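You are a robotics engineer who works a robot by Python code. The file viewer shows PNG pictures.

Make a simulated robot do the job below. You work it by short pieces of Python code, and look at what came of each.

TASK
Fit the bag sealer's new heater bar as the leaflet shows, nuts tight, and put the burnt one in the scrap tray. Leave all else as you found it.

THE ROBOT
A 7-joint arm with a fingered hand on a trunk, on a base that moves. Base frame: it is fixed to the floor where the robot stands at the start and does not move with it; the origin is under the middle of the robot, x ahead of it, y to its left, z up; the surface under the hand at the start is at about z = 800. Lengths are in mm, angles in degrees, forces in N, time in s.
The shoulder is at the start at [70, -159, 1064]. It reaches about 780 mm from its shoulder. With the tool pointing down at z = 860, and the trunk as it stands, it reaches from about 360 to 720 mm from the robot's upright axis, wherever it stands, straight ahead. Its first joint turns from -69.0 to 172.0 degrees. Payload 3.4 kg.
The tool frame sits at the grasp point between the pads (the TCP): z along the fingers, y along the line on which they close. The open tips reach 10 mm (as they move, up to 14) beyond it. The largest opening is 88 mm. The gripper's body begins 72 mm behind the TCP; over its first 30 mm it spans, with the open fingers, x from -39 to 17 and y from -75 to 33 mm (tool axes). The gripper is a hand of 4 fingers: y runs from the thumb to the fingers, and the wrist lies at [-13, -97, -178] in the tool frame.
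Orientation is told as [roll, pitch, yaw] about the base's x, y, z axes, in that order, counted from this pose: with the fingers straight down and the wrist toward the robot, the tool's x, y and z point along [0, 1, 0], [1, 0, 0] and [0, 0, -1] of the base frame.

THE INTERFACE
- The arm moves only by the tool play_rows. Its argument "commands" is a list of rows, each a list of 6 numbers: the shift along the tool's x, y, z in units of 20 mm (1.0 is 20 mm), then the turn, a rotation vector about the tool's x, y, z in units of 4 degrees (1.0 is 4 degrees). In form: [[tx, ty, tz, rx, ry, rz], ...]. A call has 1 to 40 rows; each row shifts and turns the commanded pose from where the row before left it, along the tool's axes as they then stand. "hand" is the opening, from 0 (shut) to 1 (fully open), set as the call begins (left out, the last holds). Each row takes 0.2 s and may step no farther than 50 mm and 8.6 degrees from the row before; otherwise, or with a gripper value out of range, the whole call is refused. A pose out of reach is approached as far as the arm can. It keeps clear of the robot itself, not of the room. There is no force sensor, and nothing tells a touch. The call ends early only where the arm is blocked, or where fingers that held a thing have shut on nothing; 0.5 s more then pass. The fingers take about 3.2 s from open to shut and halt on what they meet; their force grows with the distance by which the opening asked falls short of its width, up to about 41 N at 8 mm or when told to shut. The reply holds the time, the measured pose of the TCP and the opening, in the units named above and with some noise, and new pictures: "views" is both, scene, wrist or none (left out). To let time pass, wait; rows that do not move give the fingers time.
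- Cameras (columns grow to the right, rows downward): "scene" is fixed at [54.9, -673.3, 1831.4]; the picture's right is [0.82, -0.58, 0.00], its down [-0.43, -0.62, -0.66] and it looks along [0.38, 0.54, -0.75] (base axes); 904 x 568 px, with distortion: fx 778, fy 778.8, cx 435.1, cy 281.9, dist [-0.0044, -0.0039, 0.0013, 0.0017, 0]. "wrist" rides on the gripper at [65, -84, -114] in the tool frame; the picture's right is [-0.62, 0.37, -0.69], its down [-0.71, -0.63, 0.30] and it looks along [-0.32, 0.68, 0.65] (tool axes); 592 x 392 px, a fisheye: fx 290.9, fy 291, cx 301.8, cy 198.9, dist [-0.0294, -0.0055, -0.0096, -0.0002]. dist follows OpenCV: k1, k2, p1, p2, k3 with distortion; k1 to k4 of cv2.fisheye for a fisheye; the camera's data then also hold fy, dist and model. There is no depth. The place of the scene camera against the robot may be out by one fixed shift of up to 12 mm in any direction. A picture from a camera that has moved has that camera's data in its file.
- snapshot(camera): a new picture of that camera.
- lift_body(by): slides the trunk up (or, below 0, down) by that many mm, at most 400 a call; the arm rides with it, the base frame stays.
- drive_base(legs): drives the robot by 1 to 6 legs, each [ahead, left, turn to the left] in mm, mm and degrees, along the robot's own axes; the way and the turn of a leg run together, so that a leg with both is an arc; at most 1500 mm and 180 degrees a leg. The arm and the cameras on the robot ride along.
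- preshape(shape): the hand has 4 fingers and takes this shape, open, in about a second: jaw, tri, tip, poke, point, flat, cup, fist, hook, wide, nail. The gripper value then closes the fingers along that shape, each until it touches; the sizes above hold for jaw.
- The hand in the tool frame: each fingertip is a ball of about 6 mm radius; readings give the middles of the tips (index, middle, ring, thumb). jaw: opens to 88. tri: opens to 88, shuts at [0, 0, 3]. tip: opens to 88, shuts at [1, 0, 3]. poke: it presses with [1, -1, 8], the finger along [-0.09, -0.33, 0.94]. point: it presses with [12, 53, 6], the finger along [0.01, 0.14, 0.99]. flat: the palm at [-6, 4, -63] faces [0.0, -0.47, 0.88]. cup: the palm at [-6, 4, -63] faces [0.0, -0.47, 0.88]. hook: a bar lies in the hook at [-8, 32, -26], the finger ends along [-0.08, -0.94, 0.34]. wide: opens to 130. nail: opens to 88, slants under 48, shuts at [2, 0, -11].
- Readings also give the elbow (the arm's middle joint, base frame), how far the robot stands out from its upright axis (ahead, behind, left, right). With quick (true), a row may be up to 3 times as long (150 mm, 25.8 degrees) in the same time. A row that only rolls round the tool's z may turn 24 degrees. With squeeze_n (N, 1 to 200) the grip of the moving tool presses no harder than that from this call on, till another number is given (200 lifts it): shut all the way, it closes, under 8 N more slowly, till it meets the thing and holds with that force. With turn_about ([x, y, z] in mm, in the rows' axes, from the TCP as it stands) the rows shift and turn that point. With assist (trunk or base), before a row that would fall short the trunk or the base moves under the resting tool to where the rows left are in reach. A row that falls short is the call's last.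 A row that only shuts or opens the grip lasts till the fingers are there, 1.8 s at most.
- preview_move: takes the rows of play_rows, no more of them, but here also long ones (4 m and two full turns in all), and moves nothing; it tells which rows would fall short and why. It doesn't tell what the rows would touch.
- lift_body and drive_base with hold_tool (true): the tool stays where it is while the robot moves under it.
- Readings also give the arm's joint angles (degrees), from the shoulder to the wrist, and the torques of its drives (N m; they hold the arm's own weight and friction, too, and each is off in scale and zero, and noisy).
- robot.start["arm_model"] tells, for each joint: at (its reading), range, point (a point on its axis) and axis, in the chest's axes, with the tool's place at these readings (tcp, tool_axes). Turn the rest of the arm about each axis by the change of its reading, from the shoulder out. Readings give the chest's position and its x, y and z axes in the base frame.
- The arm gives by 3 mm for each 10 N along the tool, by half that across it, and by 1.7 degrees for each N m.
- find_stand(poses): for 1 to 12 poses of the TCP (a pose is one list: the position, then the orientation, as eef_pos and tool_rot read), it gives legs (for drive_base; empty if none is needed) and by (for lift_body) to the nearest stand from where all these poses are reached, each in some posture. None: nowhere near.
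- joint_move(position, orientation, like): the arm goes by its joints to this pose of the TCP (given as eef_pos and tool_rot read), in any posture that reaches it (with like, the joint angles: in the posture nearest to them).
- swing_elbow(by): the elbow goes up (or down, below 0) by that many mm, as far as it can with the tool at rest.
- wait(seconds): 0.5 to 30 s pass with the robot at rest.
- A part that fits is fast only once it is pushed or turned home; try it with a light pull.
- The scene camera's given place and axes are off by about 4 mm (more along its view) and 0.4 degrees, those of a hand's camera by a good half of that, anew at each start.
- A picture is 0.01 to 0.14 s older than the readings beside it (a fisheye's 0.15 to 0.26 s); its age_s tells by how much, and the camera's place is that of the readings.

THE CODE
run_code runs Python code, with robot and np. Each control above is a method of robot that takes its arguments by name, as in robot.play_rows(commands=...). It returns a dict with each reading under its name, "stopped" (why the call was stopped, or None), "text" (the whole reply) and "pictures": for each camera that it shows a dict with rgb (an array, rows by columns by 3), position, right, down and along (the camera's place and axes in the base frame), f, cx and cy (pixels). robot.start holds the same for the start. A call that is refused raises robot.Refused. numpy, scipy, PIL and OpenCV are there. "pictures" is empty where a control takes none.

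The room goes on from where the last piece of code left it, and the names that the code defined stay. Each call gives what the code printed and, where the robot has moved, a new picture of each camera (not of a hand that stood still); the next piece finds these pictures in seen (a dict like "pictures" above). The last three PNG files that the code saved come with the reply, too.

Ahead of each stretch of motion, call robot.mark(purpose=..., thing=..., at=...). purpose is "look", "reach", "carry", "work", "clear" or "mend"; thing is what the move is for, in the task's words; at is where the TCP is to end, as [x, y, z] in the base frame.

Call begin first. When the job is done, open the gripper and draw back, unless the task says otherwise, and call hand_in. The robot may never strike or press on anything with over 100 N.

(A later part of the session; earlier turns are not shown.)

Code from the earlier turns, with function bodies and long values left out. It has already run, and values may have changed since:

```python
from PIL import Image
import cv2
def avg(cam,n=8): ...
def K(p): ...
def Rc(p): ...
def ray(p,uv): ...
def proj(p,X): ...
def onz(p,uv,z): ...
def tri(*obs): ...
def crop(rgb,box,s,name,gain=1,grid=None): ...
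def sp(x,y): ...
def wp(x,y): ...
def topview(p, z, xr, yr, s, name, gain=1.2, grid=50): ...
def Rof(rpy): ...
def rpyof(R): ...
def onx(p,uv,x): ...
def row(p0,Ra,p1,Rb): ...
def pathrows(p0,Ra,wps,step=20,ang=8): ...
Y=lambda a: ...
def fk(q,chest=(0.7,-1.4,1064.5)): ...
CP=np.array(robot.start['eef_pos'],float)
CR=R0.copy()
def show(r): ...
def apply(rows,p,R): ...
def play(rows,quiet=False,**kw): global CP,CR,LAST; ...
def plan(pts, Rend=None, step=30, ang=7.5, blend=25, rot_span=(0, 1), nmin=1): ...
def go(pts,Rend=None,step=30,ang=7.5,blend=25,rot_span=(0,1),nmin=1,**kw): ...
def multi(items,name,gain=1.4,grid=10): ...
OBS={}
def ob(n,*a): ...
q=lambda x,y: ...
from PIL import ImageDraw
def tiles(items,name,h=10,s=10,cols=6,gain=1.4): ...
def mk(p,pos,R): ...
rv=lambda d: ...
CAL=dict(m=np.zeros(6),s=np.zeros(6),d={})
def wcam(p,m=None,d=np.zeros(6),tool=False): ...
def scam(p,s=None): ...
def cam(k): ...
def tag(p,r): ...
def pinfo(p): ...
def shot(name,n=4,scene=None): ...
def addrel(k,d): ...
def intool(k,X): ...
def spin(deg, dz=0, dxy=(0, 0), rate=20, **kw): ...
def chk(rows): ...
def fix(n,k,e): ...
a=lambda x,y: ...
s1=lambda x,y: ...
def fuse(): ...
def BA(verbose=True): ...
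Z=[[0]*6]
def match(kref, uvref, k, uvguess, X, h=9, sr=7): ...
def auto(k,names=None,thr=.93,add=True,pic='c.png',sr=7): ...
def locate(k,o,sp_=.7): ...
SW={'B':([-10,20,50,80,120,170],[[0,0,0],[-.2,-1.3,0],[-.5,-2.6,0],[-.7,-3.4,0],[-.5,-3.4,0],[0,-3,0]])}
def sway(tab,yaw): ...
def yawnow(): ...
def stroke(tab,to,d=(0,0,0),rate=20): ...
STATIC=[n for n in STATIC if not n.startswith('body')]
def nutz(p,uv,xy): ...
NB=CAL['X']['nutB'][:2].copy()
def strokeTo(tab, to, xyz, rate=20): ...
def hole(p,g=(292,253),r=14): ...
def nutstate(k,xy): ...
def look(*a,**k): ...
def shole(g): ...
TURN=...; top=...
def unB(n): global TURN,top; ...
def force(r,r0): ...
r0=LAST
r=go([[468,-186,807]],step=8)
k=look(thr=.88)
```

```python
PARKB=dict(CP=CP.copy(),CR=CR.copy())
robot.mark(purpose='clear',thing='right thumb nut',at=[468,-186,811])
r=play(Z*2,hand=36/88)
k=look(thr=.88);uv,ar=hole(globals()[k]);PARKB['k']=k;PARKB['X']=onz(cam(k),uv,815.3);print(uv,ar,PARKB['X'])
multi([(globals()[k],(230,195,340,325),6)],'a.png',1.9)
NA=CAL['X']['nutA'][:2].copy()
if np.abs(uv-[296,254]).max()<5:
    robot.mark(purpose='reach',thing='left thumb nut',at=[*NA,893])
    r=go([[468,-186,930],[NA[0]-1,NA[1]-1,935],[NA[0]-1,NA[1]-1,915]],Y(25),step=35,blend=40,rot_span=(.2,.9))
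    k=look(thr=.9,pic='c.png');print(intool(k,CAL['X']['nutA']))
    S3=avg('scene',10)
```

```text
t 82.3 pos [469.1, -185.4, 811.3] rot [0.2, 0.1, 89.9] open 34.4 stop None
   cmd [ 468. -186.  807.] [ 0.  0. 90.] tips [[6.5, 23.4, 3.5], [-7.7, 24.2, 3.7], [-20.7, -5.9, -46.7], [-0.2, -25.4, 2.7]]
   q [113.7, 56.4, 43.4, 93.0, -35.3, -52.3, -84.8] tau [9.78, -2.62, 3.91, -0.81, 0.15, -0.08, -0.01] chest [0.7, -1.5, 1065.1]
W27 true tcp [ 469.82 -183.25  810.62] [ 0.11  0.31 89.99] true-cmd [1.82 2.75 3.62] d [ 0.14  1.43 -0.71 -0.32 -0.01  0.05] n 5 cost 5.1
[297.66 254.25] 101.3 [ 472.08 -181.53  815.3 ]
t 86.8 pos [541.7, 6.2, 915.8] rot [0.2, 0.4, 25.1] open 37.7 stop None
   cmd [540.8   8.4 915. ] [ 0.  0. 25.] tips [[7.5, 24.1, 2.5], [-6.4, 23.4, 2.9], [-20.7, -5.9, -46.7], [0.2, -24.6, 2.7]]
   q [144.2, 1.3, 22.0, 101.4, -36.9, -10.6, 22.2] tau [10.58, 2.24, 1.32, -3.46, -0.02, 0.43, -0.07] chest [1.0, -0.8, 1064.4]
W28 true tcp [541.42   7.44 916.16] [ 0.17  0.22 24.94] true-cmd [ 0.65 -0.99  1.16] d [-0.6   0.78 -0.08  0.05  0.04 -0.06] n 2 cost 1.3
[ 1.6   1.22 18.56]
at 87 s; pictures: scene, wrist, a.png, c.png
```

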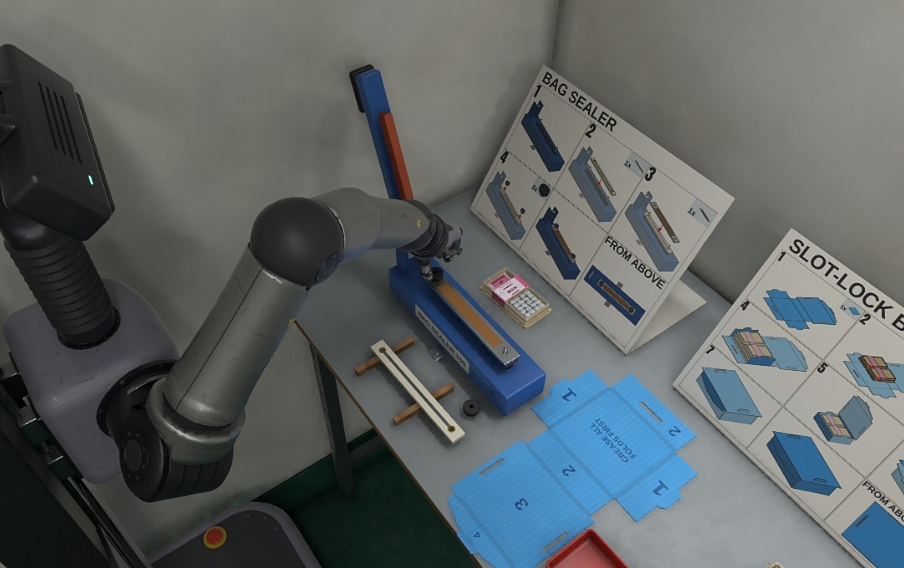

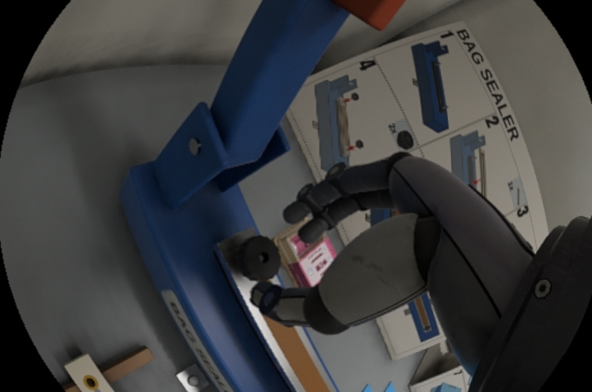

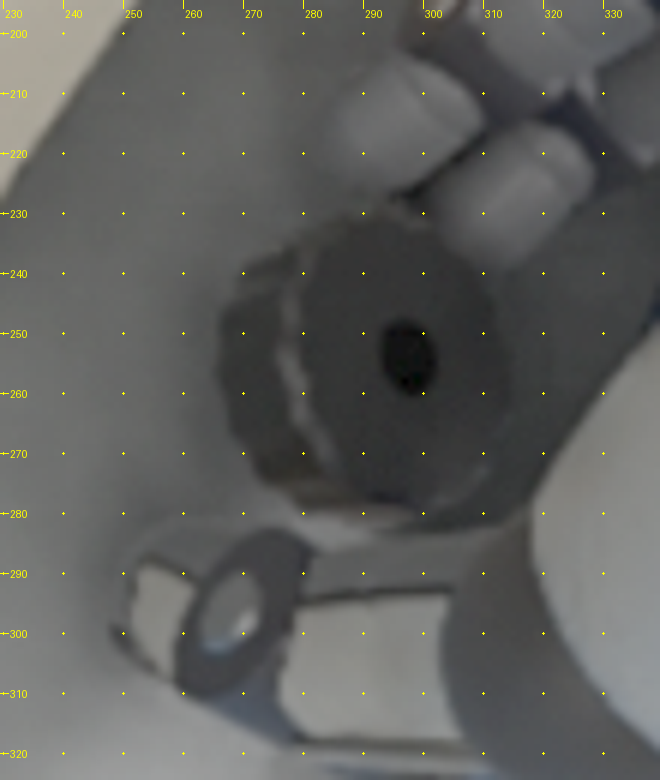

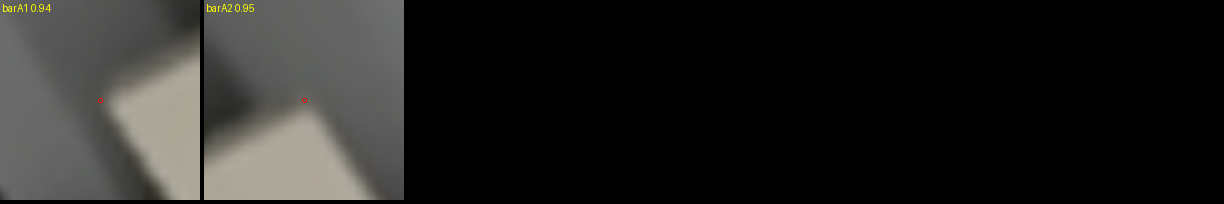

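```python
crop(W28,(50,80,350,392),3.8,'a.png',1.7,20)
crop(W28,(290,10,540,240),4.8,'b.png',1.7)
multi([(S3,(485,335,530,375),14),(S3,(455,392,490,425),14)],'c.png',1.6)
uv,ar=hole(W28,(262,257),10);print(uv,ar,proj(cam('W28'),CAL['X']['nutA']),onz(cam('W28'),uv,897.5))
for sg in (1,-1):
    rows=pathrows(CP,CR,[([541,10,892],CR)],30,12);n=len(rows)
    rows+=[[0,0,0,0,0,-sg*1.25]]*30
    r=robot.preview_move(commands=rows); print(sg,n,r.get('would fall short'))
```

```text
[264.74 256.41] 60.8 [264.42 257.33] [542.33   9.77 897.5 ]
1 1 row 27, 28, 29, 30 (row 27: the arm is stretched; short by 1.0 mm and 3.0 degrees; no clear posture reaches the last pose from here; it does with the base 100.0 mm ahead and 0.0 to the left; it does with the tool turned by [-3.0, -30.0, 0.0] degrees about the base axes; with assist the robot looks for a place from which the rows are in reach)
-1 1 None
at 87 s; pictures: scene, wrist, a.png, b.png, c.png
```

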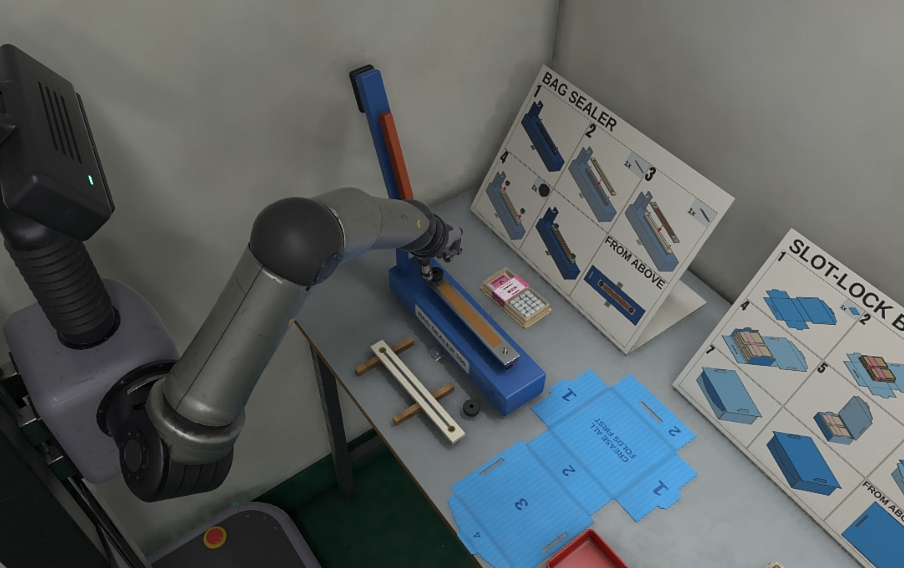

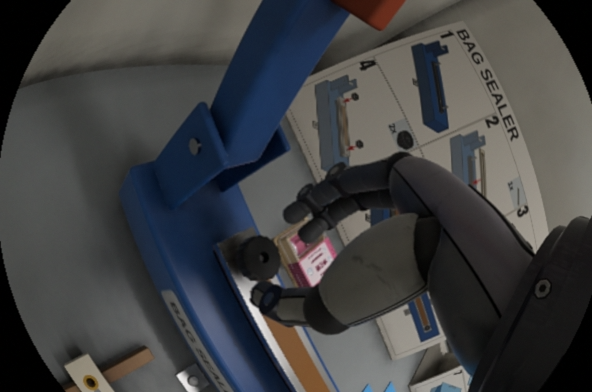

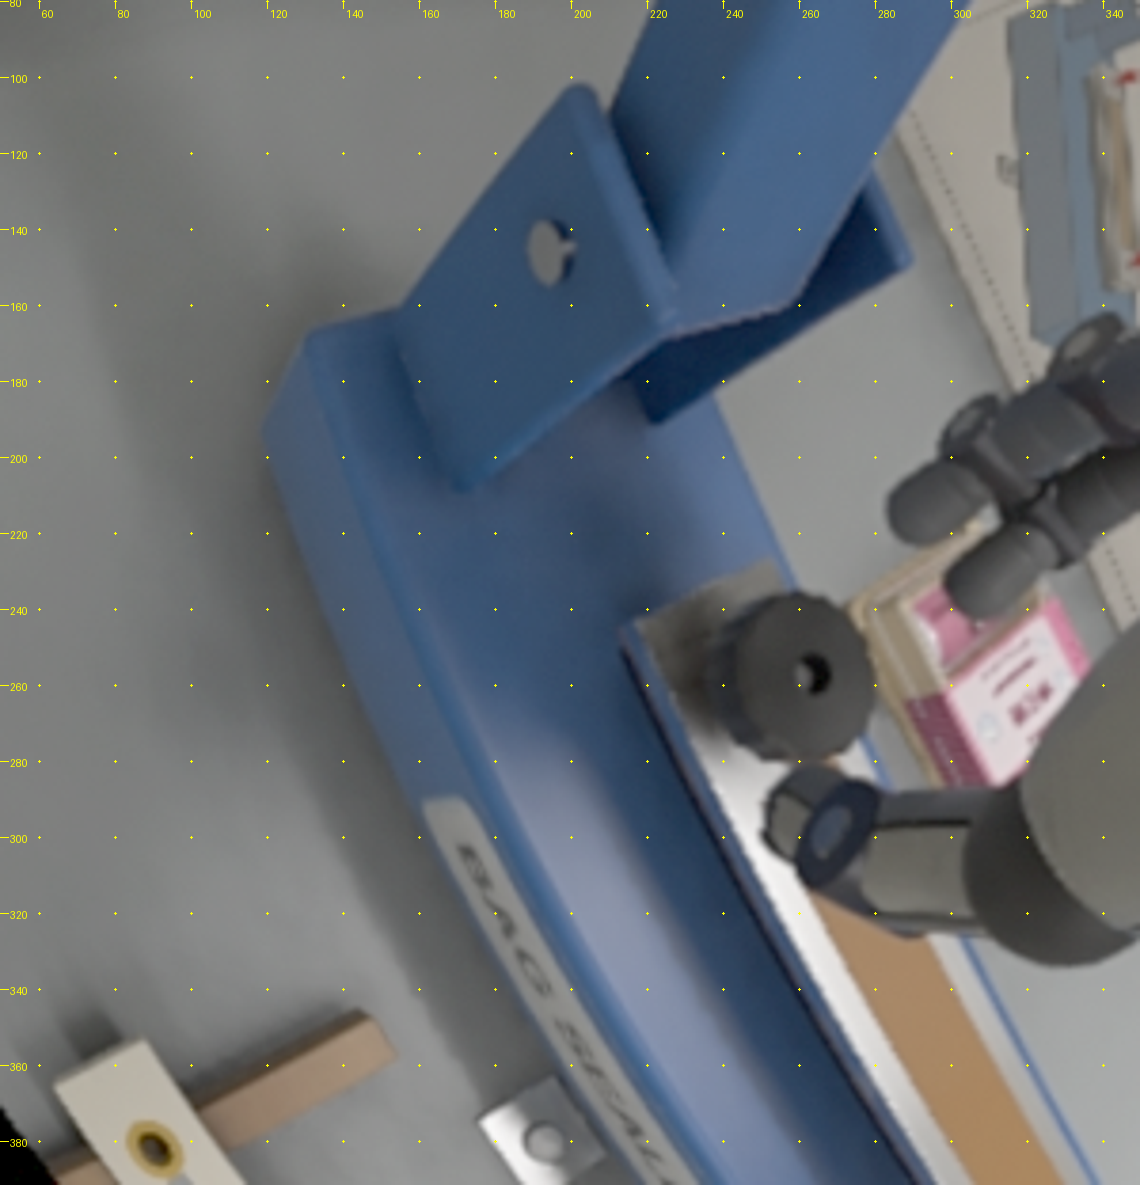

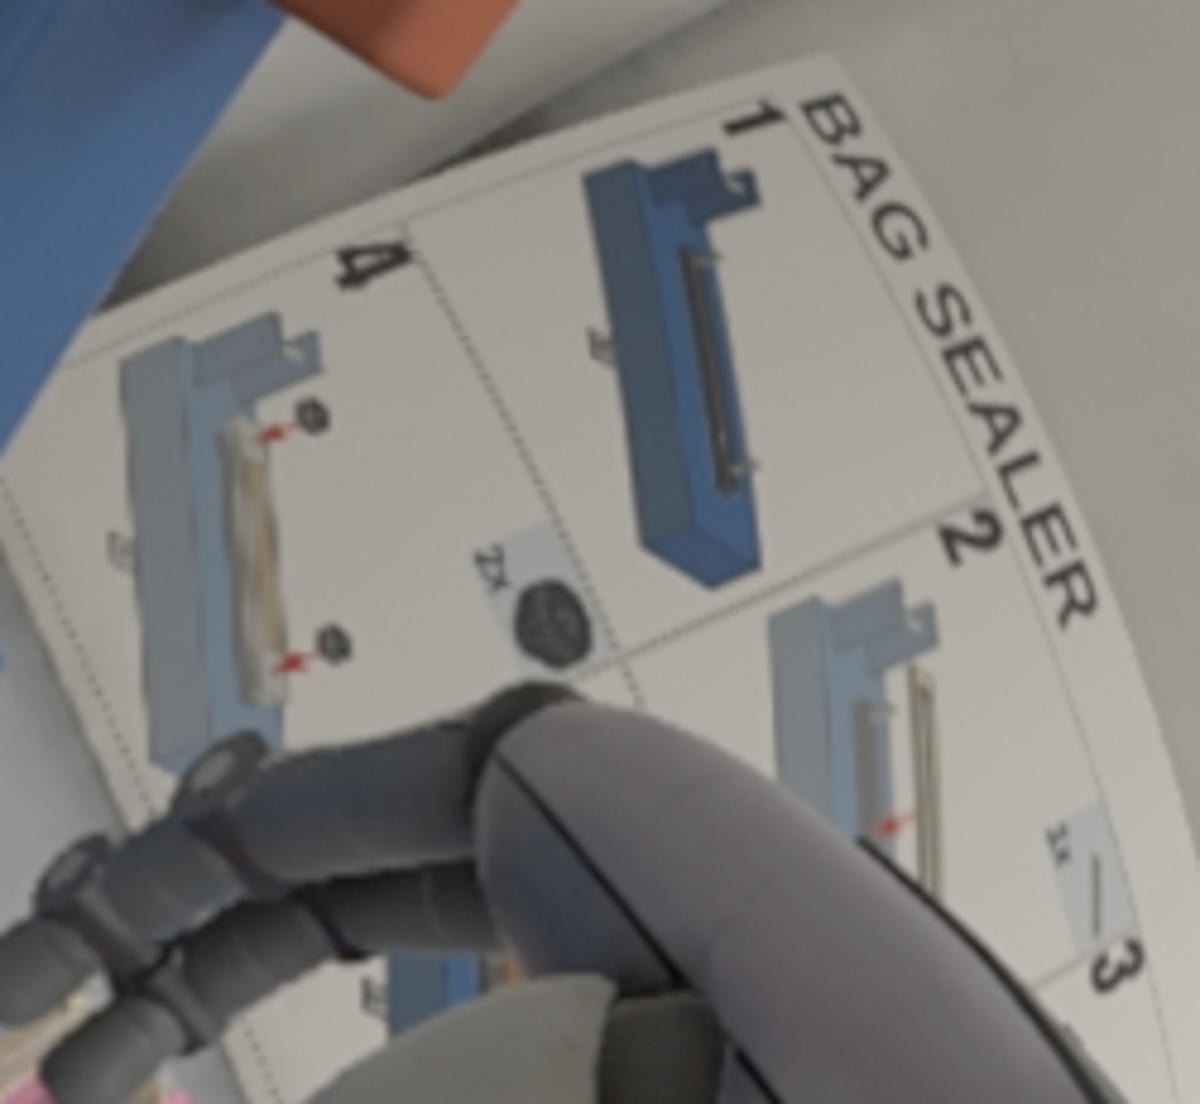

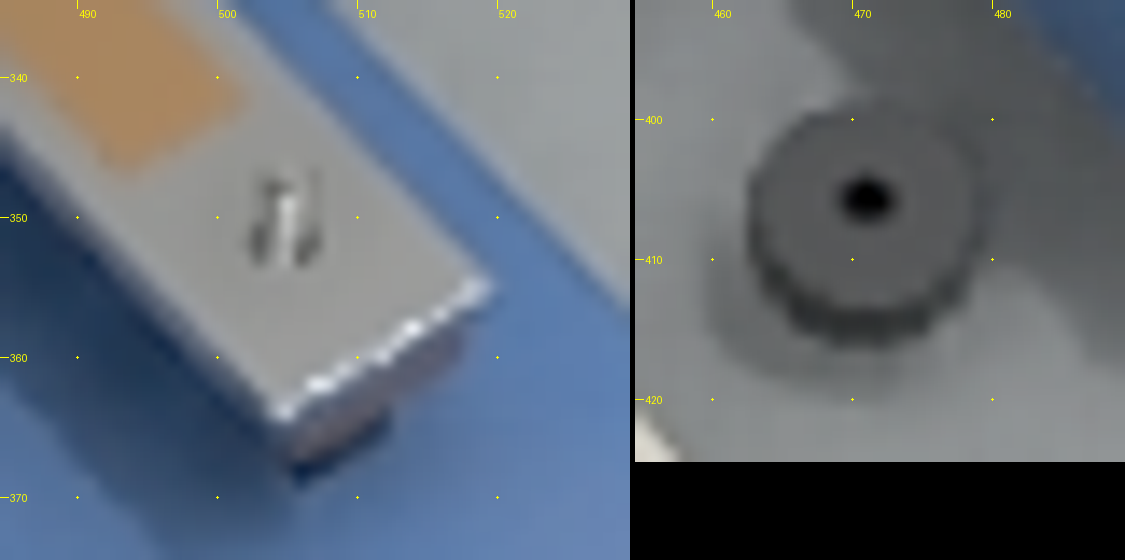

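```python
a=lambda x,y:(50+x/3.8-.5,80+y/3.8-.5);q=lambda x,y:(x/2.2-.5,y/2.2-.5)
c28,c25=cam('W28'),cam('W25')
for n,u,v in [('brk near bottom',a(462,492),q(923,253)),('brk near top',a(675,318),q(1033,203)),('brk far top',a(912,262),q(1068,270)),('lever low far',a(797,302),q(1030,268)),('pad low far',(290+437/4.8,10+100/4.8),q(1160,181))]:
    print(n,*tri((c28,u),(c25,v)))
# finger knuckles in tool frame (index plane x~7+8)
ct=wcam(W28,tool=True)
for u in [a(970,425),a(1085,345),(398,157)]:
    d=ray(ct,u);print(ct['position']+d*(14-ct['position'][0])/d[0])
print(onz(c28,a(633,620),882.5),onz(c28,a(773,556),882.5),onz(c28,(263.6,257.3),897.5),proj(c28,CAL['X']['eyeA']),a(153,1148))
```

```text
brk near bottom [520.1  58.2 856.5] [0.1 0.1]
brk near top [522.   59.1 924.8] [0.9 0.9]
brk far top [563.6  58.5 926.8] [1. 1.]
lever low far [556.5  61.8 907.5] [2.3 2.3]
pad low far [ 546.    76.4 1003.7] [1.7 1.7]
[14.   32.16 -8.42]
[ 14.    40.67 -26.76]
[ 14.    24.95 -67.19]
[526.21  27.83 882.5 ] [555.51  27.54 882.5 ] [541.34   9.66 897.5 ] [ 89.73 381.67] (89.76315789473685, 381.60526315789474)
at 87 s; pictures: none, as the robot has not moved
```

```python
def planeview(p,k,xt,s=8,yr=(-50,70),zr=(-90,15),gain=1.8):
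    w=globals()[k];d=CAL['d'].get(k,np.zeros(6));R=rv(d[3:])@w['tR'];t=w['tp']+d[:3]
    Yy,Zz=np.meshgrid(np.arange(yr[0],yr[1],1/s),np.arange(zr[0],zr[1],1/s))
    X=np.c_[np.full(Yy.size,xt),Yy.ravel(),Zz.ravel()]@R.T+t
    uv=proj(p,X).reshape(Yy.shape+(2,)).astype(np.float32)
    im=Image.fromarray(cv2.remap((255*(p['rgb']/255.)**(1/gain)).astype(np.uint8),uv[...,0],uv[...,1],cv2.INTER_CUBIC));dr=ImageDraw.Draw(im)
    for y in range(yr[0],yr[1],10):
        dr.text(((y-yr[0])*s,0),str(y),fill=(255,255,0))
        for z in range(zr[0],zr[1],10):
            u,v=(y-yr[0])*s,(z-zr[0])*s;dr.ellipse([u-1,v-1,u+1,v+1],fill=(255,255,0))
    for z in range(zr[0],zr[1],10):dr.text((0,(z-zr[0])*s),str(z),fill=(255,255,0))
    return im
def hcat(ims,name):
    o=Image.new('RGB',(sum(i.width+5 for i in ims),max(i.height for i in ims)));x=0
    for i in ims:o.paste(i,(x,0));x+=i.width+5
    o.save(name)
hcat([planeview(cam('S2'),'W2',-8,yr=(-10,70)),planeview(cam('S1'),'W1',-8,yr=(-10,70))],'a.png')
hcat([planeview(cam('W28'),'W28',9,yr=(-10,70)),planeview(cam('W28'),'W28',-8,yr=(-10,70))],'b.png')
hcat([planeview(cam('W7'),'W7',9,yr=(-10,70)),planeview(cam('W0'),'W0',8,yr=(-10,70))],'c.png')
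```

```text
at 87 s; pictures: a.png, b.png, c.png
```

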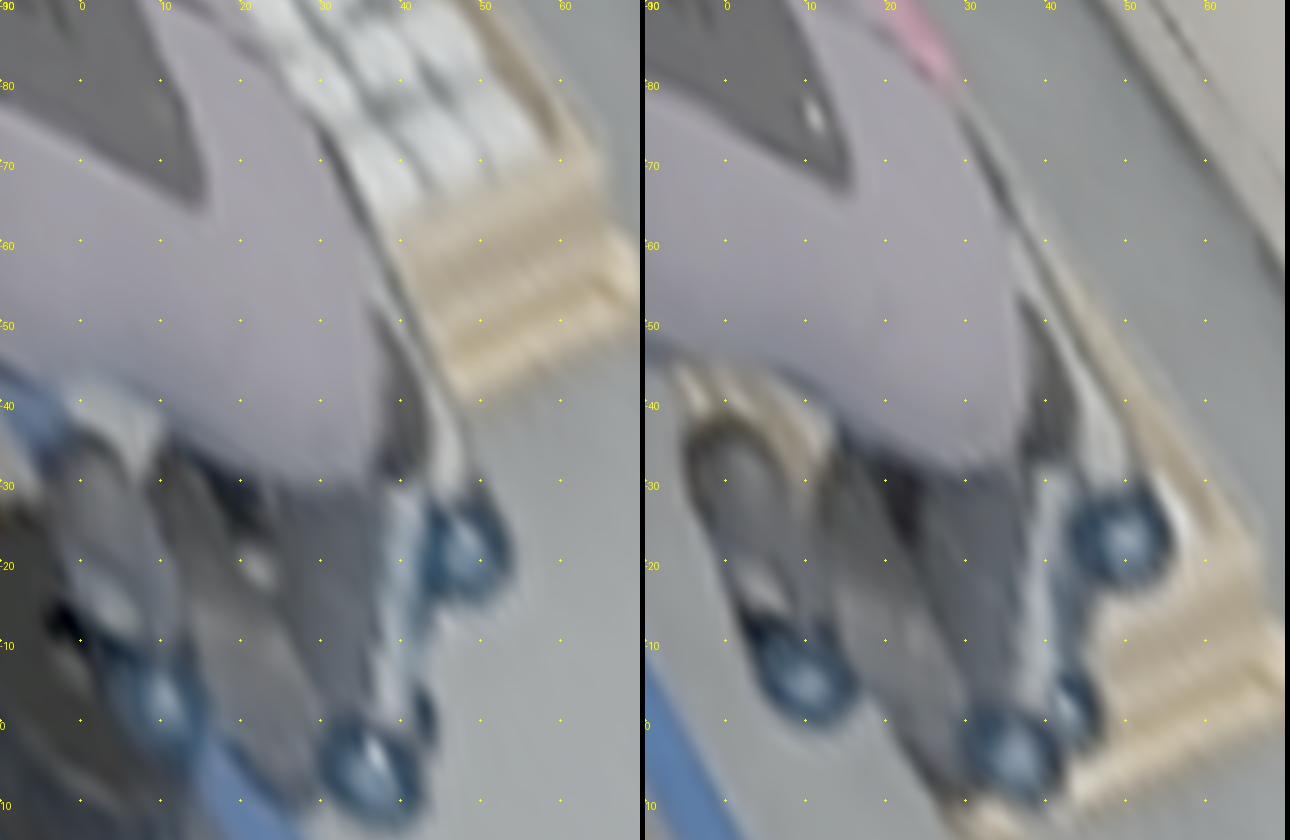

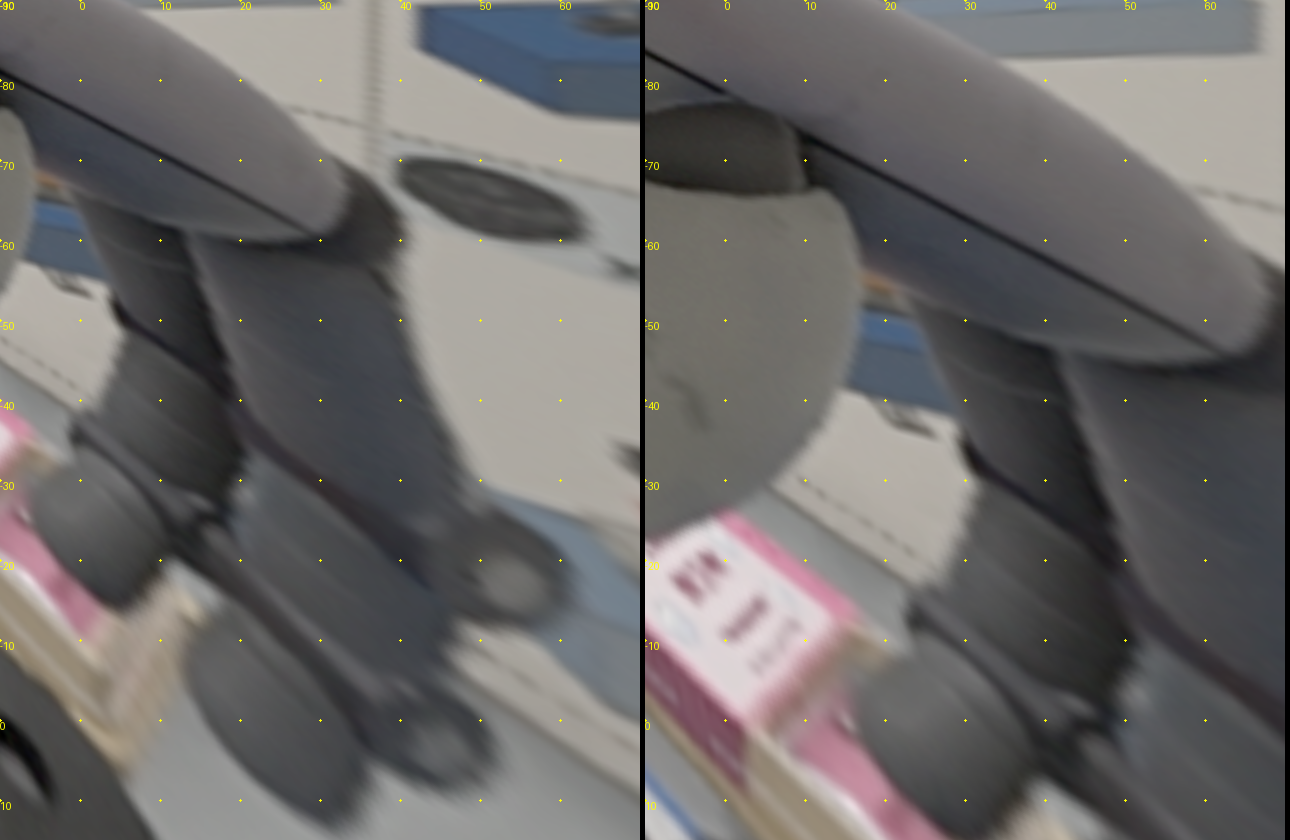

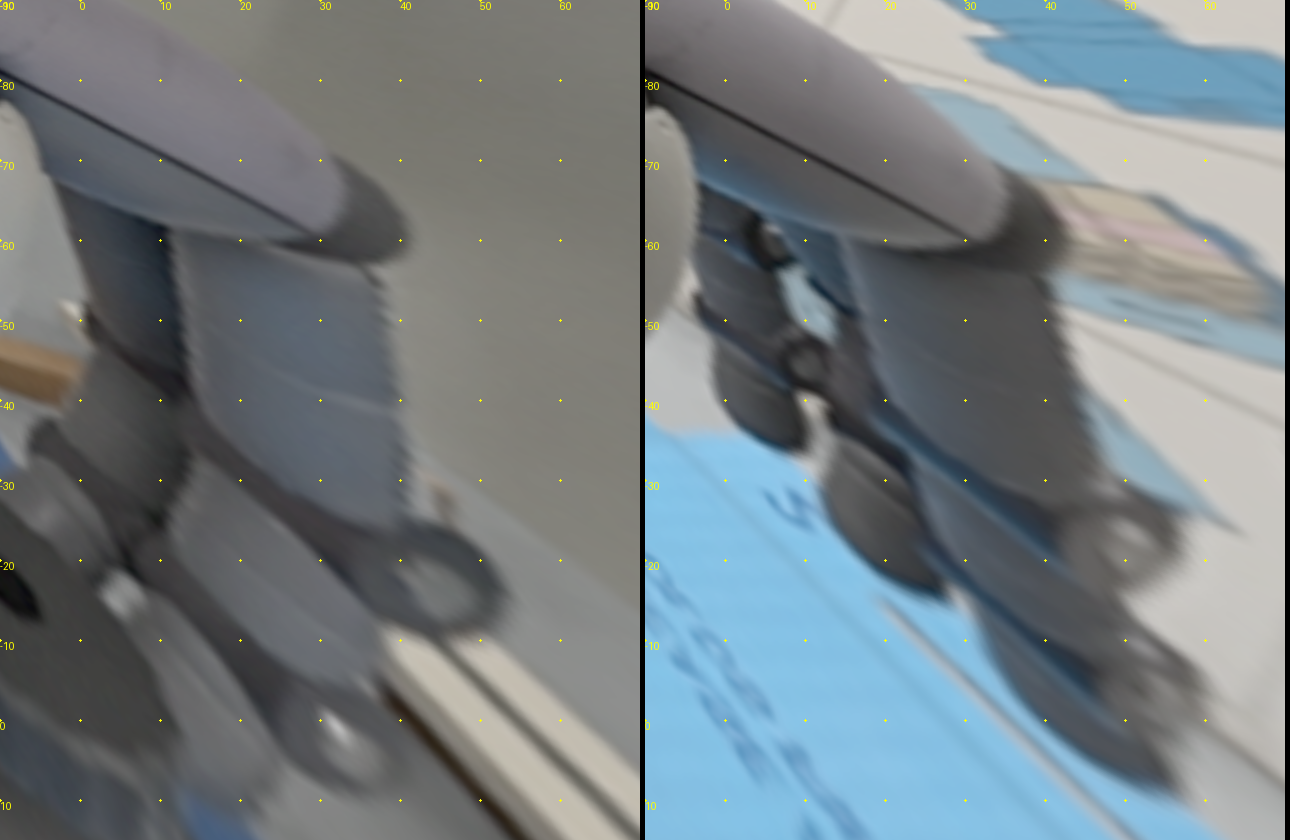

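```python
NA=np.array([541.6,9.8])
SW['A']=([-20,25,60,90,150],[[.7,0,0],[.7,-1,0],[.7,-1.3,0],[.9,-1.3,0],[2,-.5,0]])
# extra landmarks near the left stud
for n,u,z in [('brkN',a(462,492),855),('brkF',a(652,425),855),('covA1',a(633,620),882.5),('covA2',a(773,556),882.5)]:
    OBS[n]=[('W28',u)];CAL['X'][n]=onz(c28,u,z)
ob('eyeA',('W28',a(153,1148)));ob('tab2',('W28',a(478,1122)));CAL['X']['tab2']=onz(c28,a(478,1122),803.2)
robot.mark(purpose='reach',thing='left thumb nut',at=[*NA,893])
r=go([[NA[0]-.7,NA[1],905],[NA[0]-.7,NA[1],891]],Y(-15),step=10,ang=8,rot_span=(0,.85),hand=33/88)
k=look(STATIC+['covA1','covA2','tab2'],thr=.9,pic='c.png');nutstate(k,NA)
multi([(globals()[k],(230,195,340,325),6)],'a.png',1.9)
```

```text
t 89.7 pos [542.4, 7.8, 892.2] rot [0.2, 0.1, -14.8] open 34.0 stop None
   cmd [540.9   9.8 891. ] [  0.   0. -15.] tips [[6.8, 23.8, 3.8], [-6.4, 23.4, 2.9], [-21.4, -6.0, -45.9], [-0.4, -23.2, 1.4]]
   q [136.4, 0.0, 34.1, 98.8, -84.6, -42.5, 102.3] tau [11.12, 1.68, 1.76, -3.53, -0.33, 0.01, 0.0] chest [1.9, -1.5, 1064.1]
cam-tcp [543.35   7.94 892.62] [  0.02  -0.11 -14.89] | eef [542.4   7.8 892.2] [  0.2   0.1 -14.8] | cmd [540.9   9.8 891. ] [  0.   0. -15.]
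   hole [287.87 252.71] 95.2 nut top [542.86  10.74 896.23] in tool [ 2.58 -1.19 -3.61]
at 90 s; pictures: scene, wrist, c.png, a.png
```

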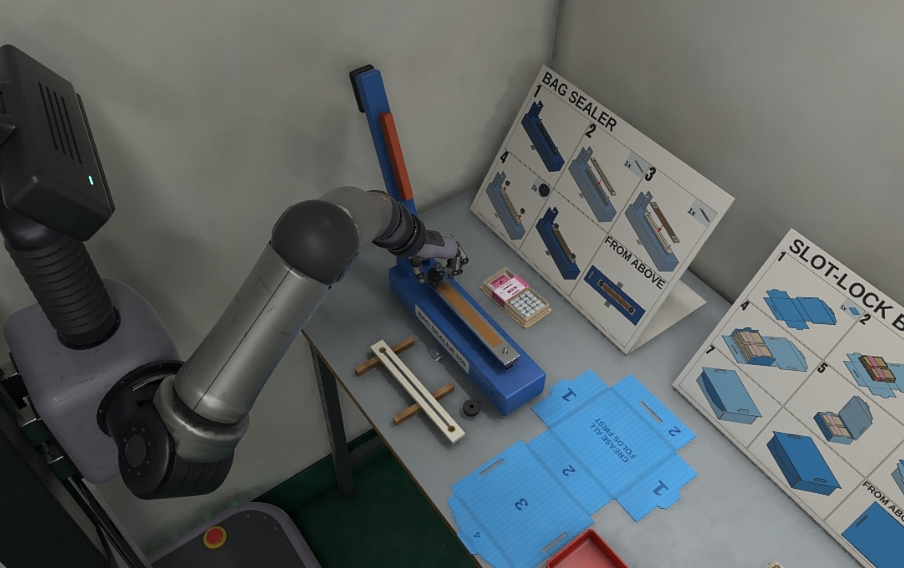

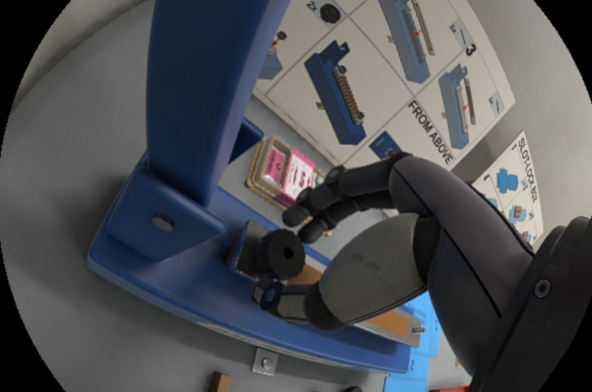

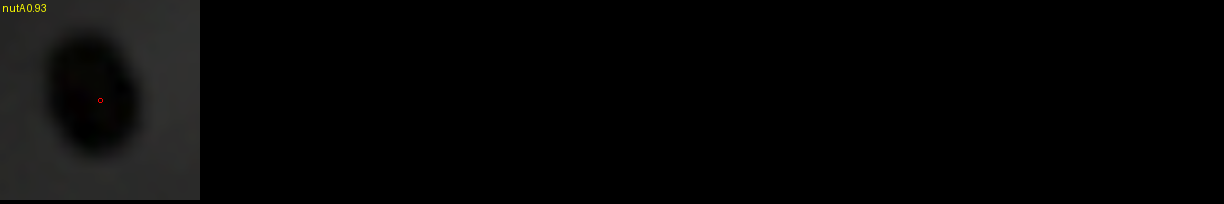

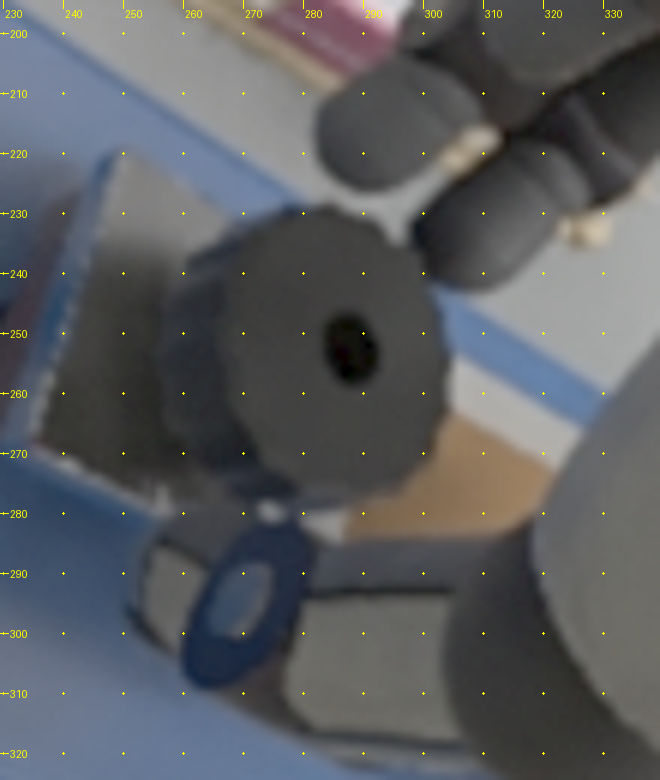

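```python
NA=np.array([541.7,10.3])
SW['A']=([-20,25,60,90,150],[[1.3,-2.3,0],[.7,-1,0],[.7,-1.3,0],[.9,-1.3,0],[2,-.5,0]])
robot.mark(purpose='work',thing='left thumb nut',at=[*NA,893])
r=play(plan([np.array([*NA,891])-sway('A',-15)])+Z*2,hand=.12,squeeze_n=28)
k=look(['tab2']);nutstate(k,NA)
r=play(stroke('A',65,(0,0,.3),14))
k=look(STATIC+['covA1','covA2','tab2'],thr=.9,pic='c.png');nutstate(k,NA)
crop(globals()[k],(150,60,450,330),4,'a.png',1.7,20)
```

```text
t 90.8 pos [540.5, 10.5, 892.2] rot [0.1, 0.1, -14.8] open 17.8 stop None
   cmd [540.5  12.5 891. ] [  0.   0. -15.] tips [[9.0, 14.6, 3.3], [-7.5, 14.7, 1.2], [-20.6, -4.7, -50.8], [0.0, -14.0, 2.0]]
   q [136.4, -0.4, 34.3, 98.7, -84.3, -42.6, 102.5] tau [12.41, 2.77, 1.81, -4.54, -0.63, 0.05, 0.04] chest [-0.3, -0.3, 1063.4]
cam-tcp [540.54  10.02 892.97] [  0.06  -0.2  -14.76] | eef [540.5  10.5 892.2] [  0.1   0.1 -14.8] | cmd [540.47  12.46 891.  ] [  0.   0. -15.]
   hole [296.36 250.81] 75.3 nut top [541.72  10.31 899.65] in tool [ 0.59  1.09 -6.68]
t 92.9 pos [542.1, 9.9, 893.0] rot [0.3, 0.3, 64.9] open 16.4 stop None
   cmd [541.   11.6 891.3] [ 0.  0. 65.] tips [[9.7, 13.6, 2.5], [-7.5, 14.7, 1.2], [-21.1, -3.8, -55.3], [-0.1, -15.1, 2.4]]
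   q [110.3, 31.6, 62.7, 88.6, -58.1, -39.9, -22.2] tau [13.46, -1.34, 7.07, -1.81, 0.45, 1.22, -0.03] chest [1.0, -2.2, 1063.8]
W31 true tcp [541.72   9.32 891.81] [ 0.23  0.19 64.44] true-cmd [ 0.75 -2.28  0.51] d [-1.01 -0.07 -1.09  0.01  0.04 -0.48] n 5 cost 11.3
   hole [294.86 251.19] 83.3 nut top [541.59  10.52 897.5 ] in tool [ 0.66  1.01 -5.69]
at 93 s; pictures: scene, wrist, c.png, a.png
```

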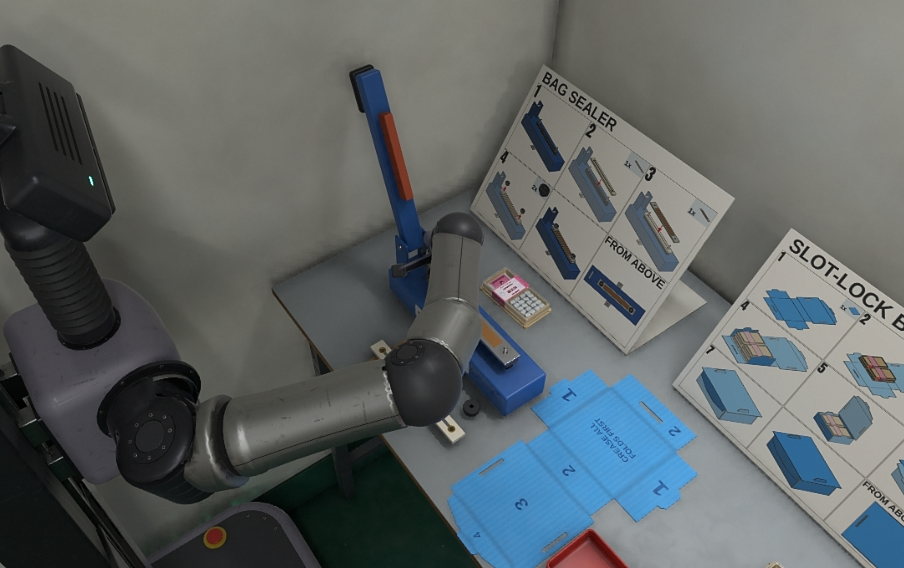

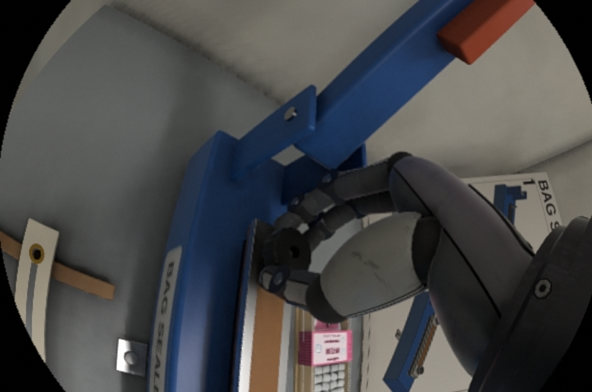

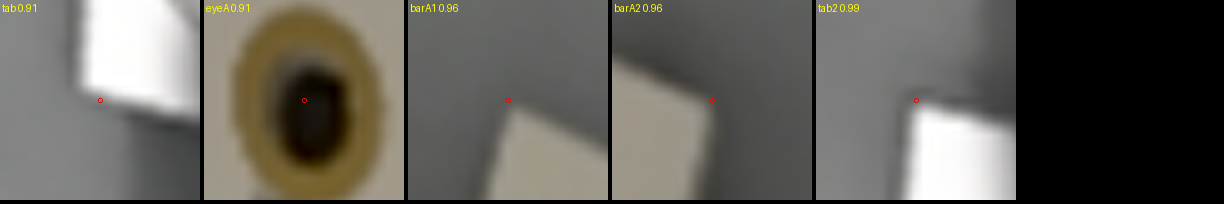

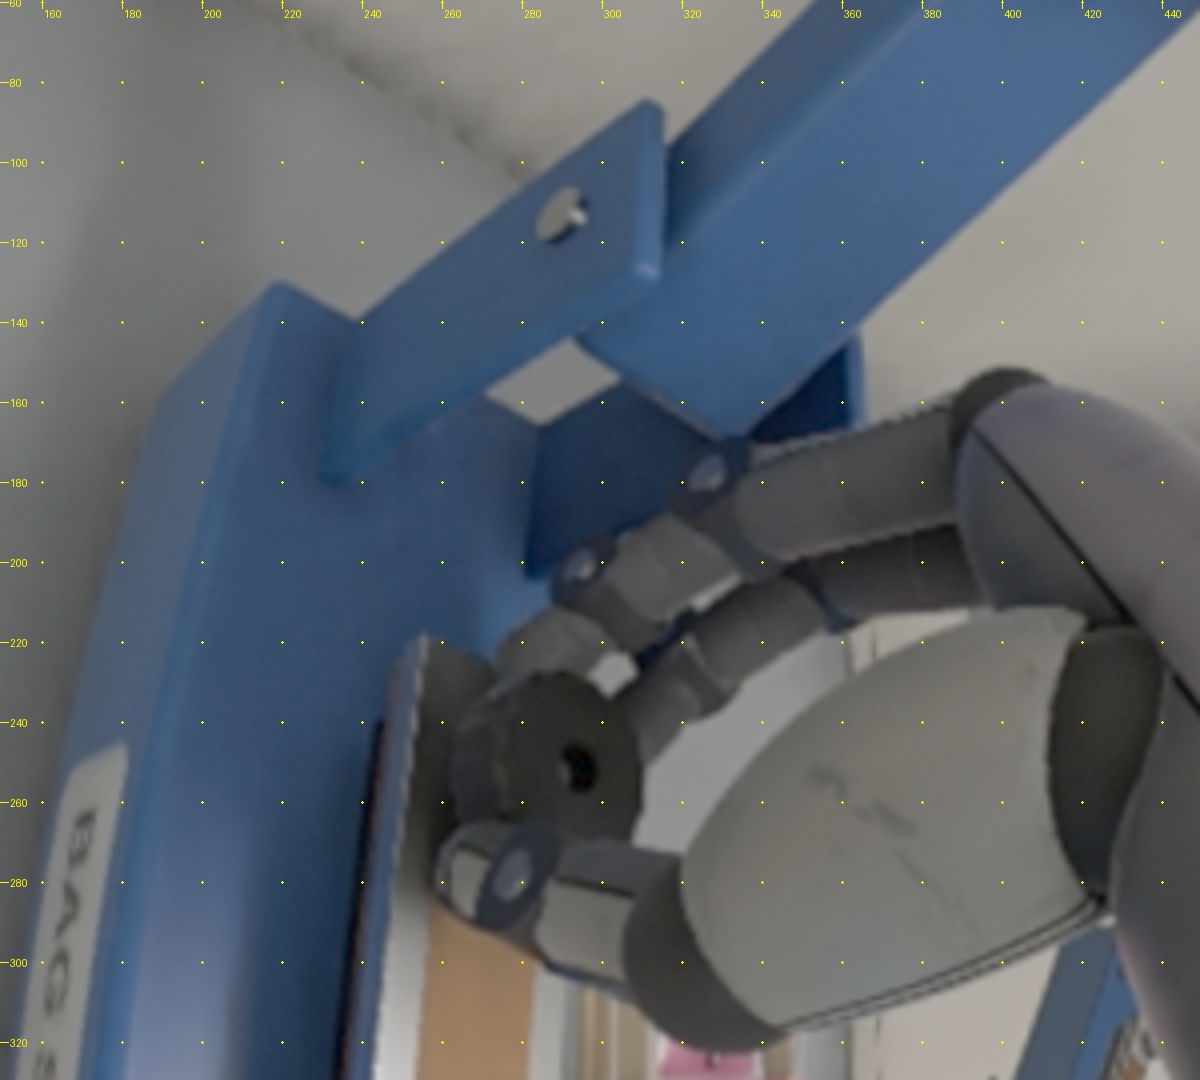

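```python
SW['A']=([-20,25,60,90,150],[[.9,-2.2,0],[.7,-1.3,0],[.7,-2.2,0],[.9,-2.2,0],[2,-1,0]])
SW['Ab']=([-20,25,60,90,120,150],[[.9,-2.2,0],[.7,-1,0],[.7,-.2,-2],[.9,-.2,-3],[1.4,0,-2],[2,-1,0]])
r=play(strokeTo('A',143,[*NA,892],16))
k=look(STATIC+['covA1','covA2','tab2'],thr=.9,pic='c.png');nutstate(k,NA)
crop(globals()[k],(0,0,592,392),2,'a.png',1.5,50)
crop(avg('scene',4),(300,130,600,380),4,'b.png',1.3)
robot.mark(purpose='reach',thing='left thumb nut',at=[*NA,893])
r=play(Z+strokeTo('Ab',-15,[*NA,891.3],16),hand=33/88)
k=look(['tab2']);nutstate(k,NA)
```

```text
t 94.6 pos [543.1, 9.6, 892.3] rot [-0.2, 0.0, 142.7] open 16.1 stop None
   cmd [539.8  11.4 892. ] [  0.   0. 143.] tips [[9.7, 13.6, 2.5], [-6.0, 15.0, 3.3], [-21.1, -3.8, -55.3], [-0.1, -15.1, 2.4]]
   q [93.7, 2.1, 78.5, 28.6, -44.6, -103.7, -113.3] tau [14.56, -1.16, 2.6, -0.27, 0.8, -0.84, 0.03] chest [2.9, -1.3, 1064.4]
W32 true tcp [542.94  10.73 892.33] [ -0.28  -0.16 142.27] true-cmd [ 3.11 -0.71  0.33] d [-0.84  1.13 -0.62  0.14  0.01 -0.33] n 4 cost 5.7
   hole [293.61 251.69] 102.1 nut top [541.93  10.36 897.55] in tool [ 0.89  0.58 -5.23]
t 98.6 pos [542.7, 11.0, 894.0] rot [0.1, 0.2, -15.1] open 34.8 stop None
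   cmd [540.8  12.4 891.3] [  0.   0. -15.] tips [[8.1, 22.5, 2.8], [-7.1, 21.8, 2.7], [-21.3, -6.4, -46.8], [-0.4, -23.8, 2.2]]
   q [137.0, -1.4, 33.2, 98.1, -82.3, -41.6, 101.5] tau [10.72, 2.96, 2.01, -3.63, -0.34, -0.15, 0.02] chest [1.5, -0.3, 1063.5]
cam-tcp [543.25  10.76 894.25] [  0.1    0.13 -15.29] | eef [542.7  11.  894. ] [  0.1   0.2 -15.1] | cmd [540.82  12.37 891.3 ] [  0.   0. -15.]
   hole [292.31 255.45] 93.4 nut top [542.45  10.83 898.35] in tool [-0.13 -0.8  -4.1 ]
at 99 s; pictures: scene, wrist, c.png, a.png, b.png
```

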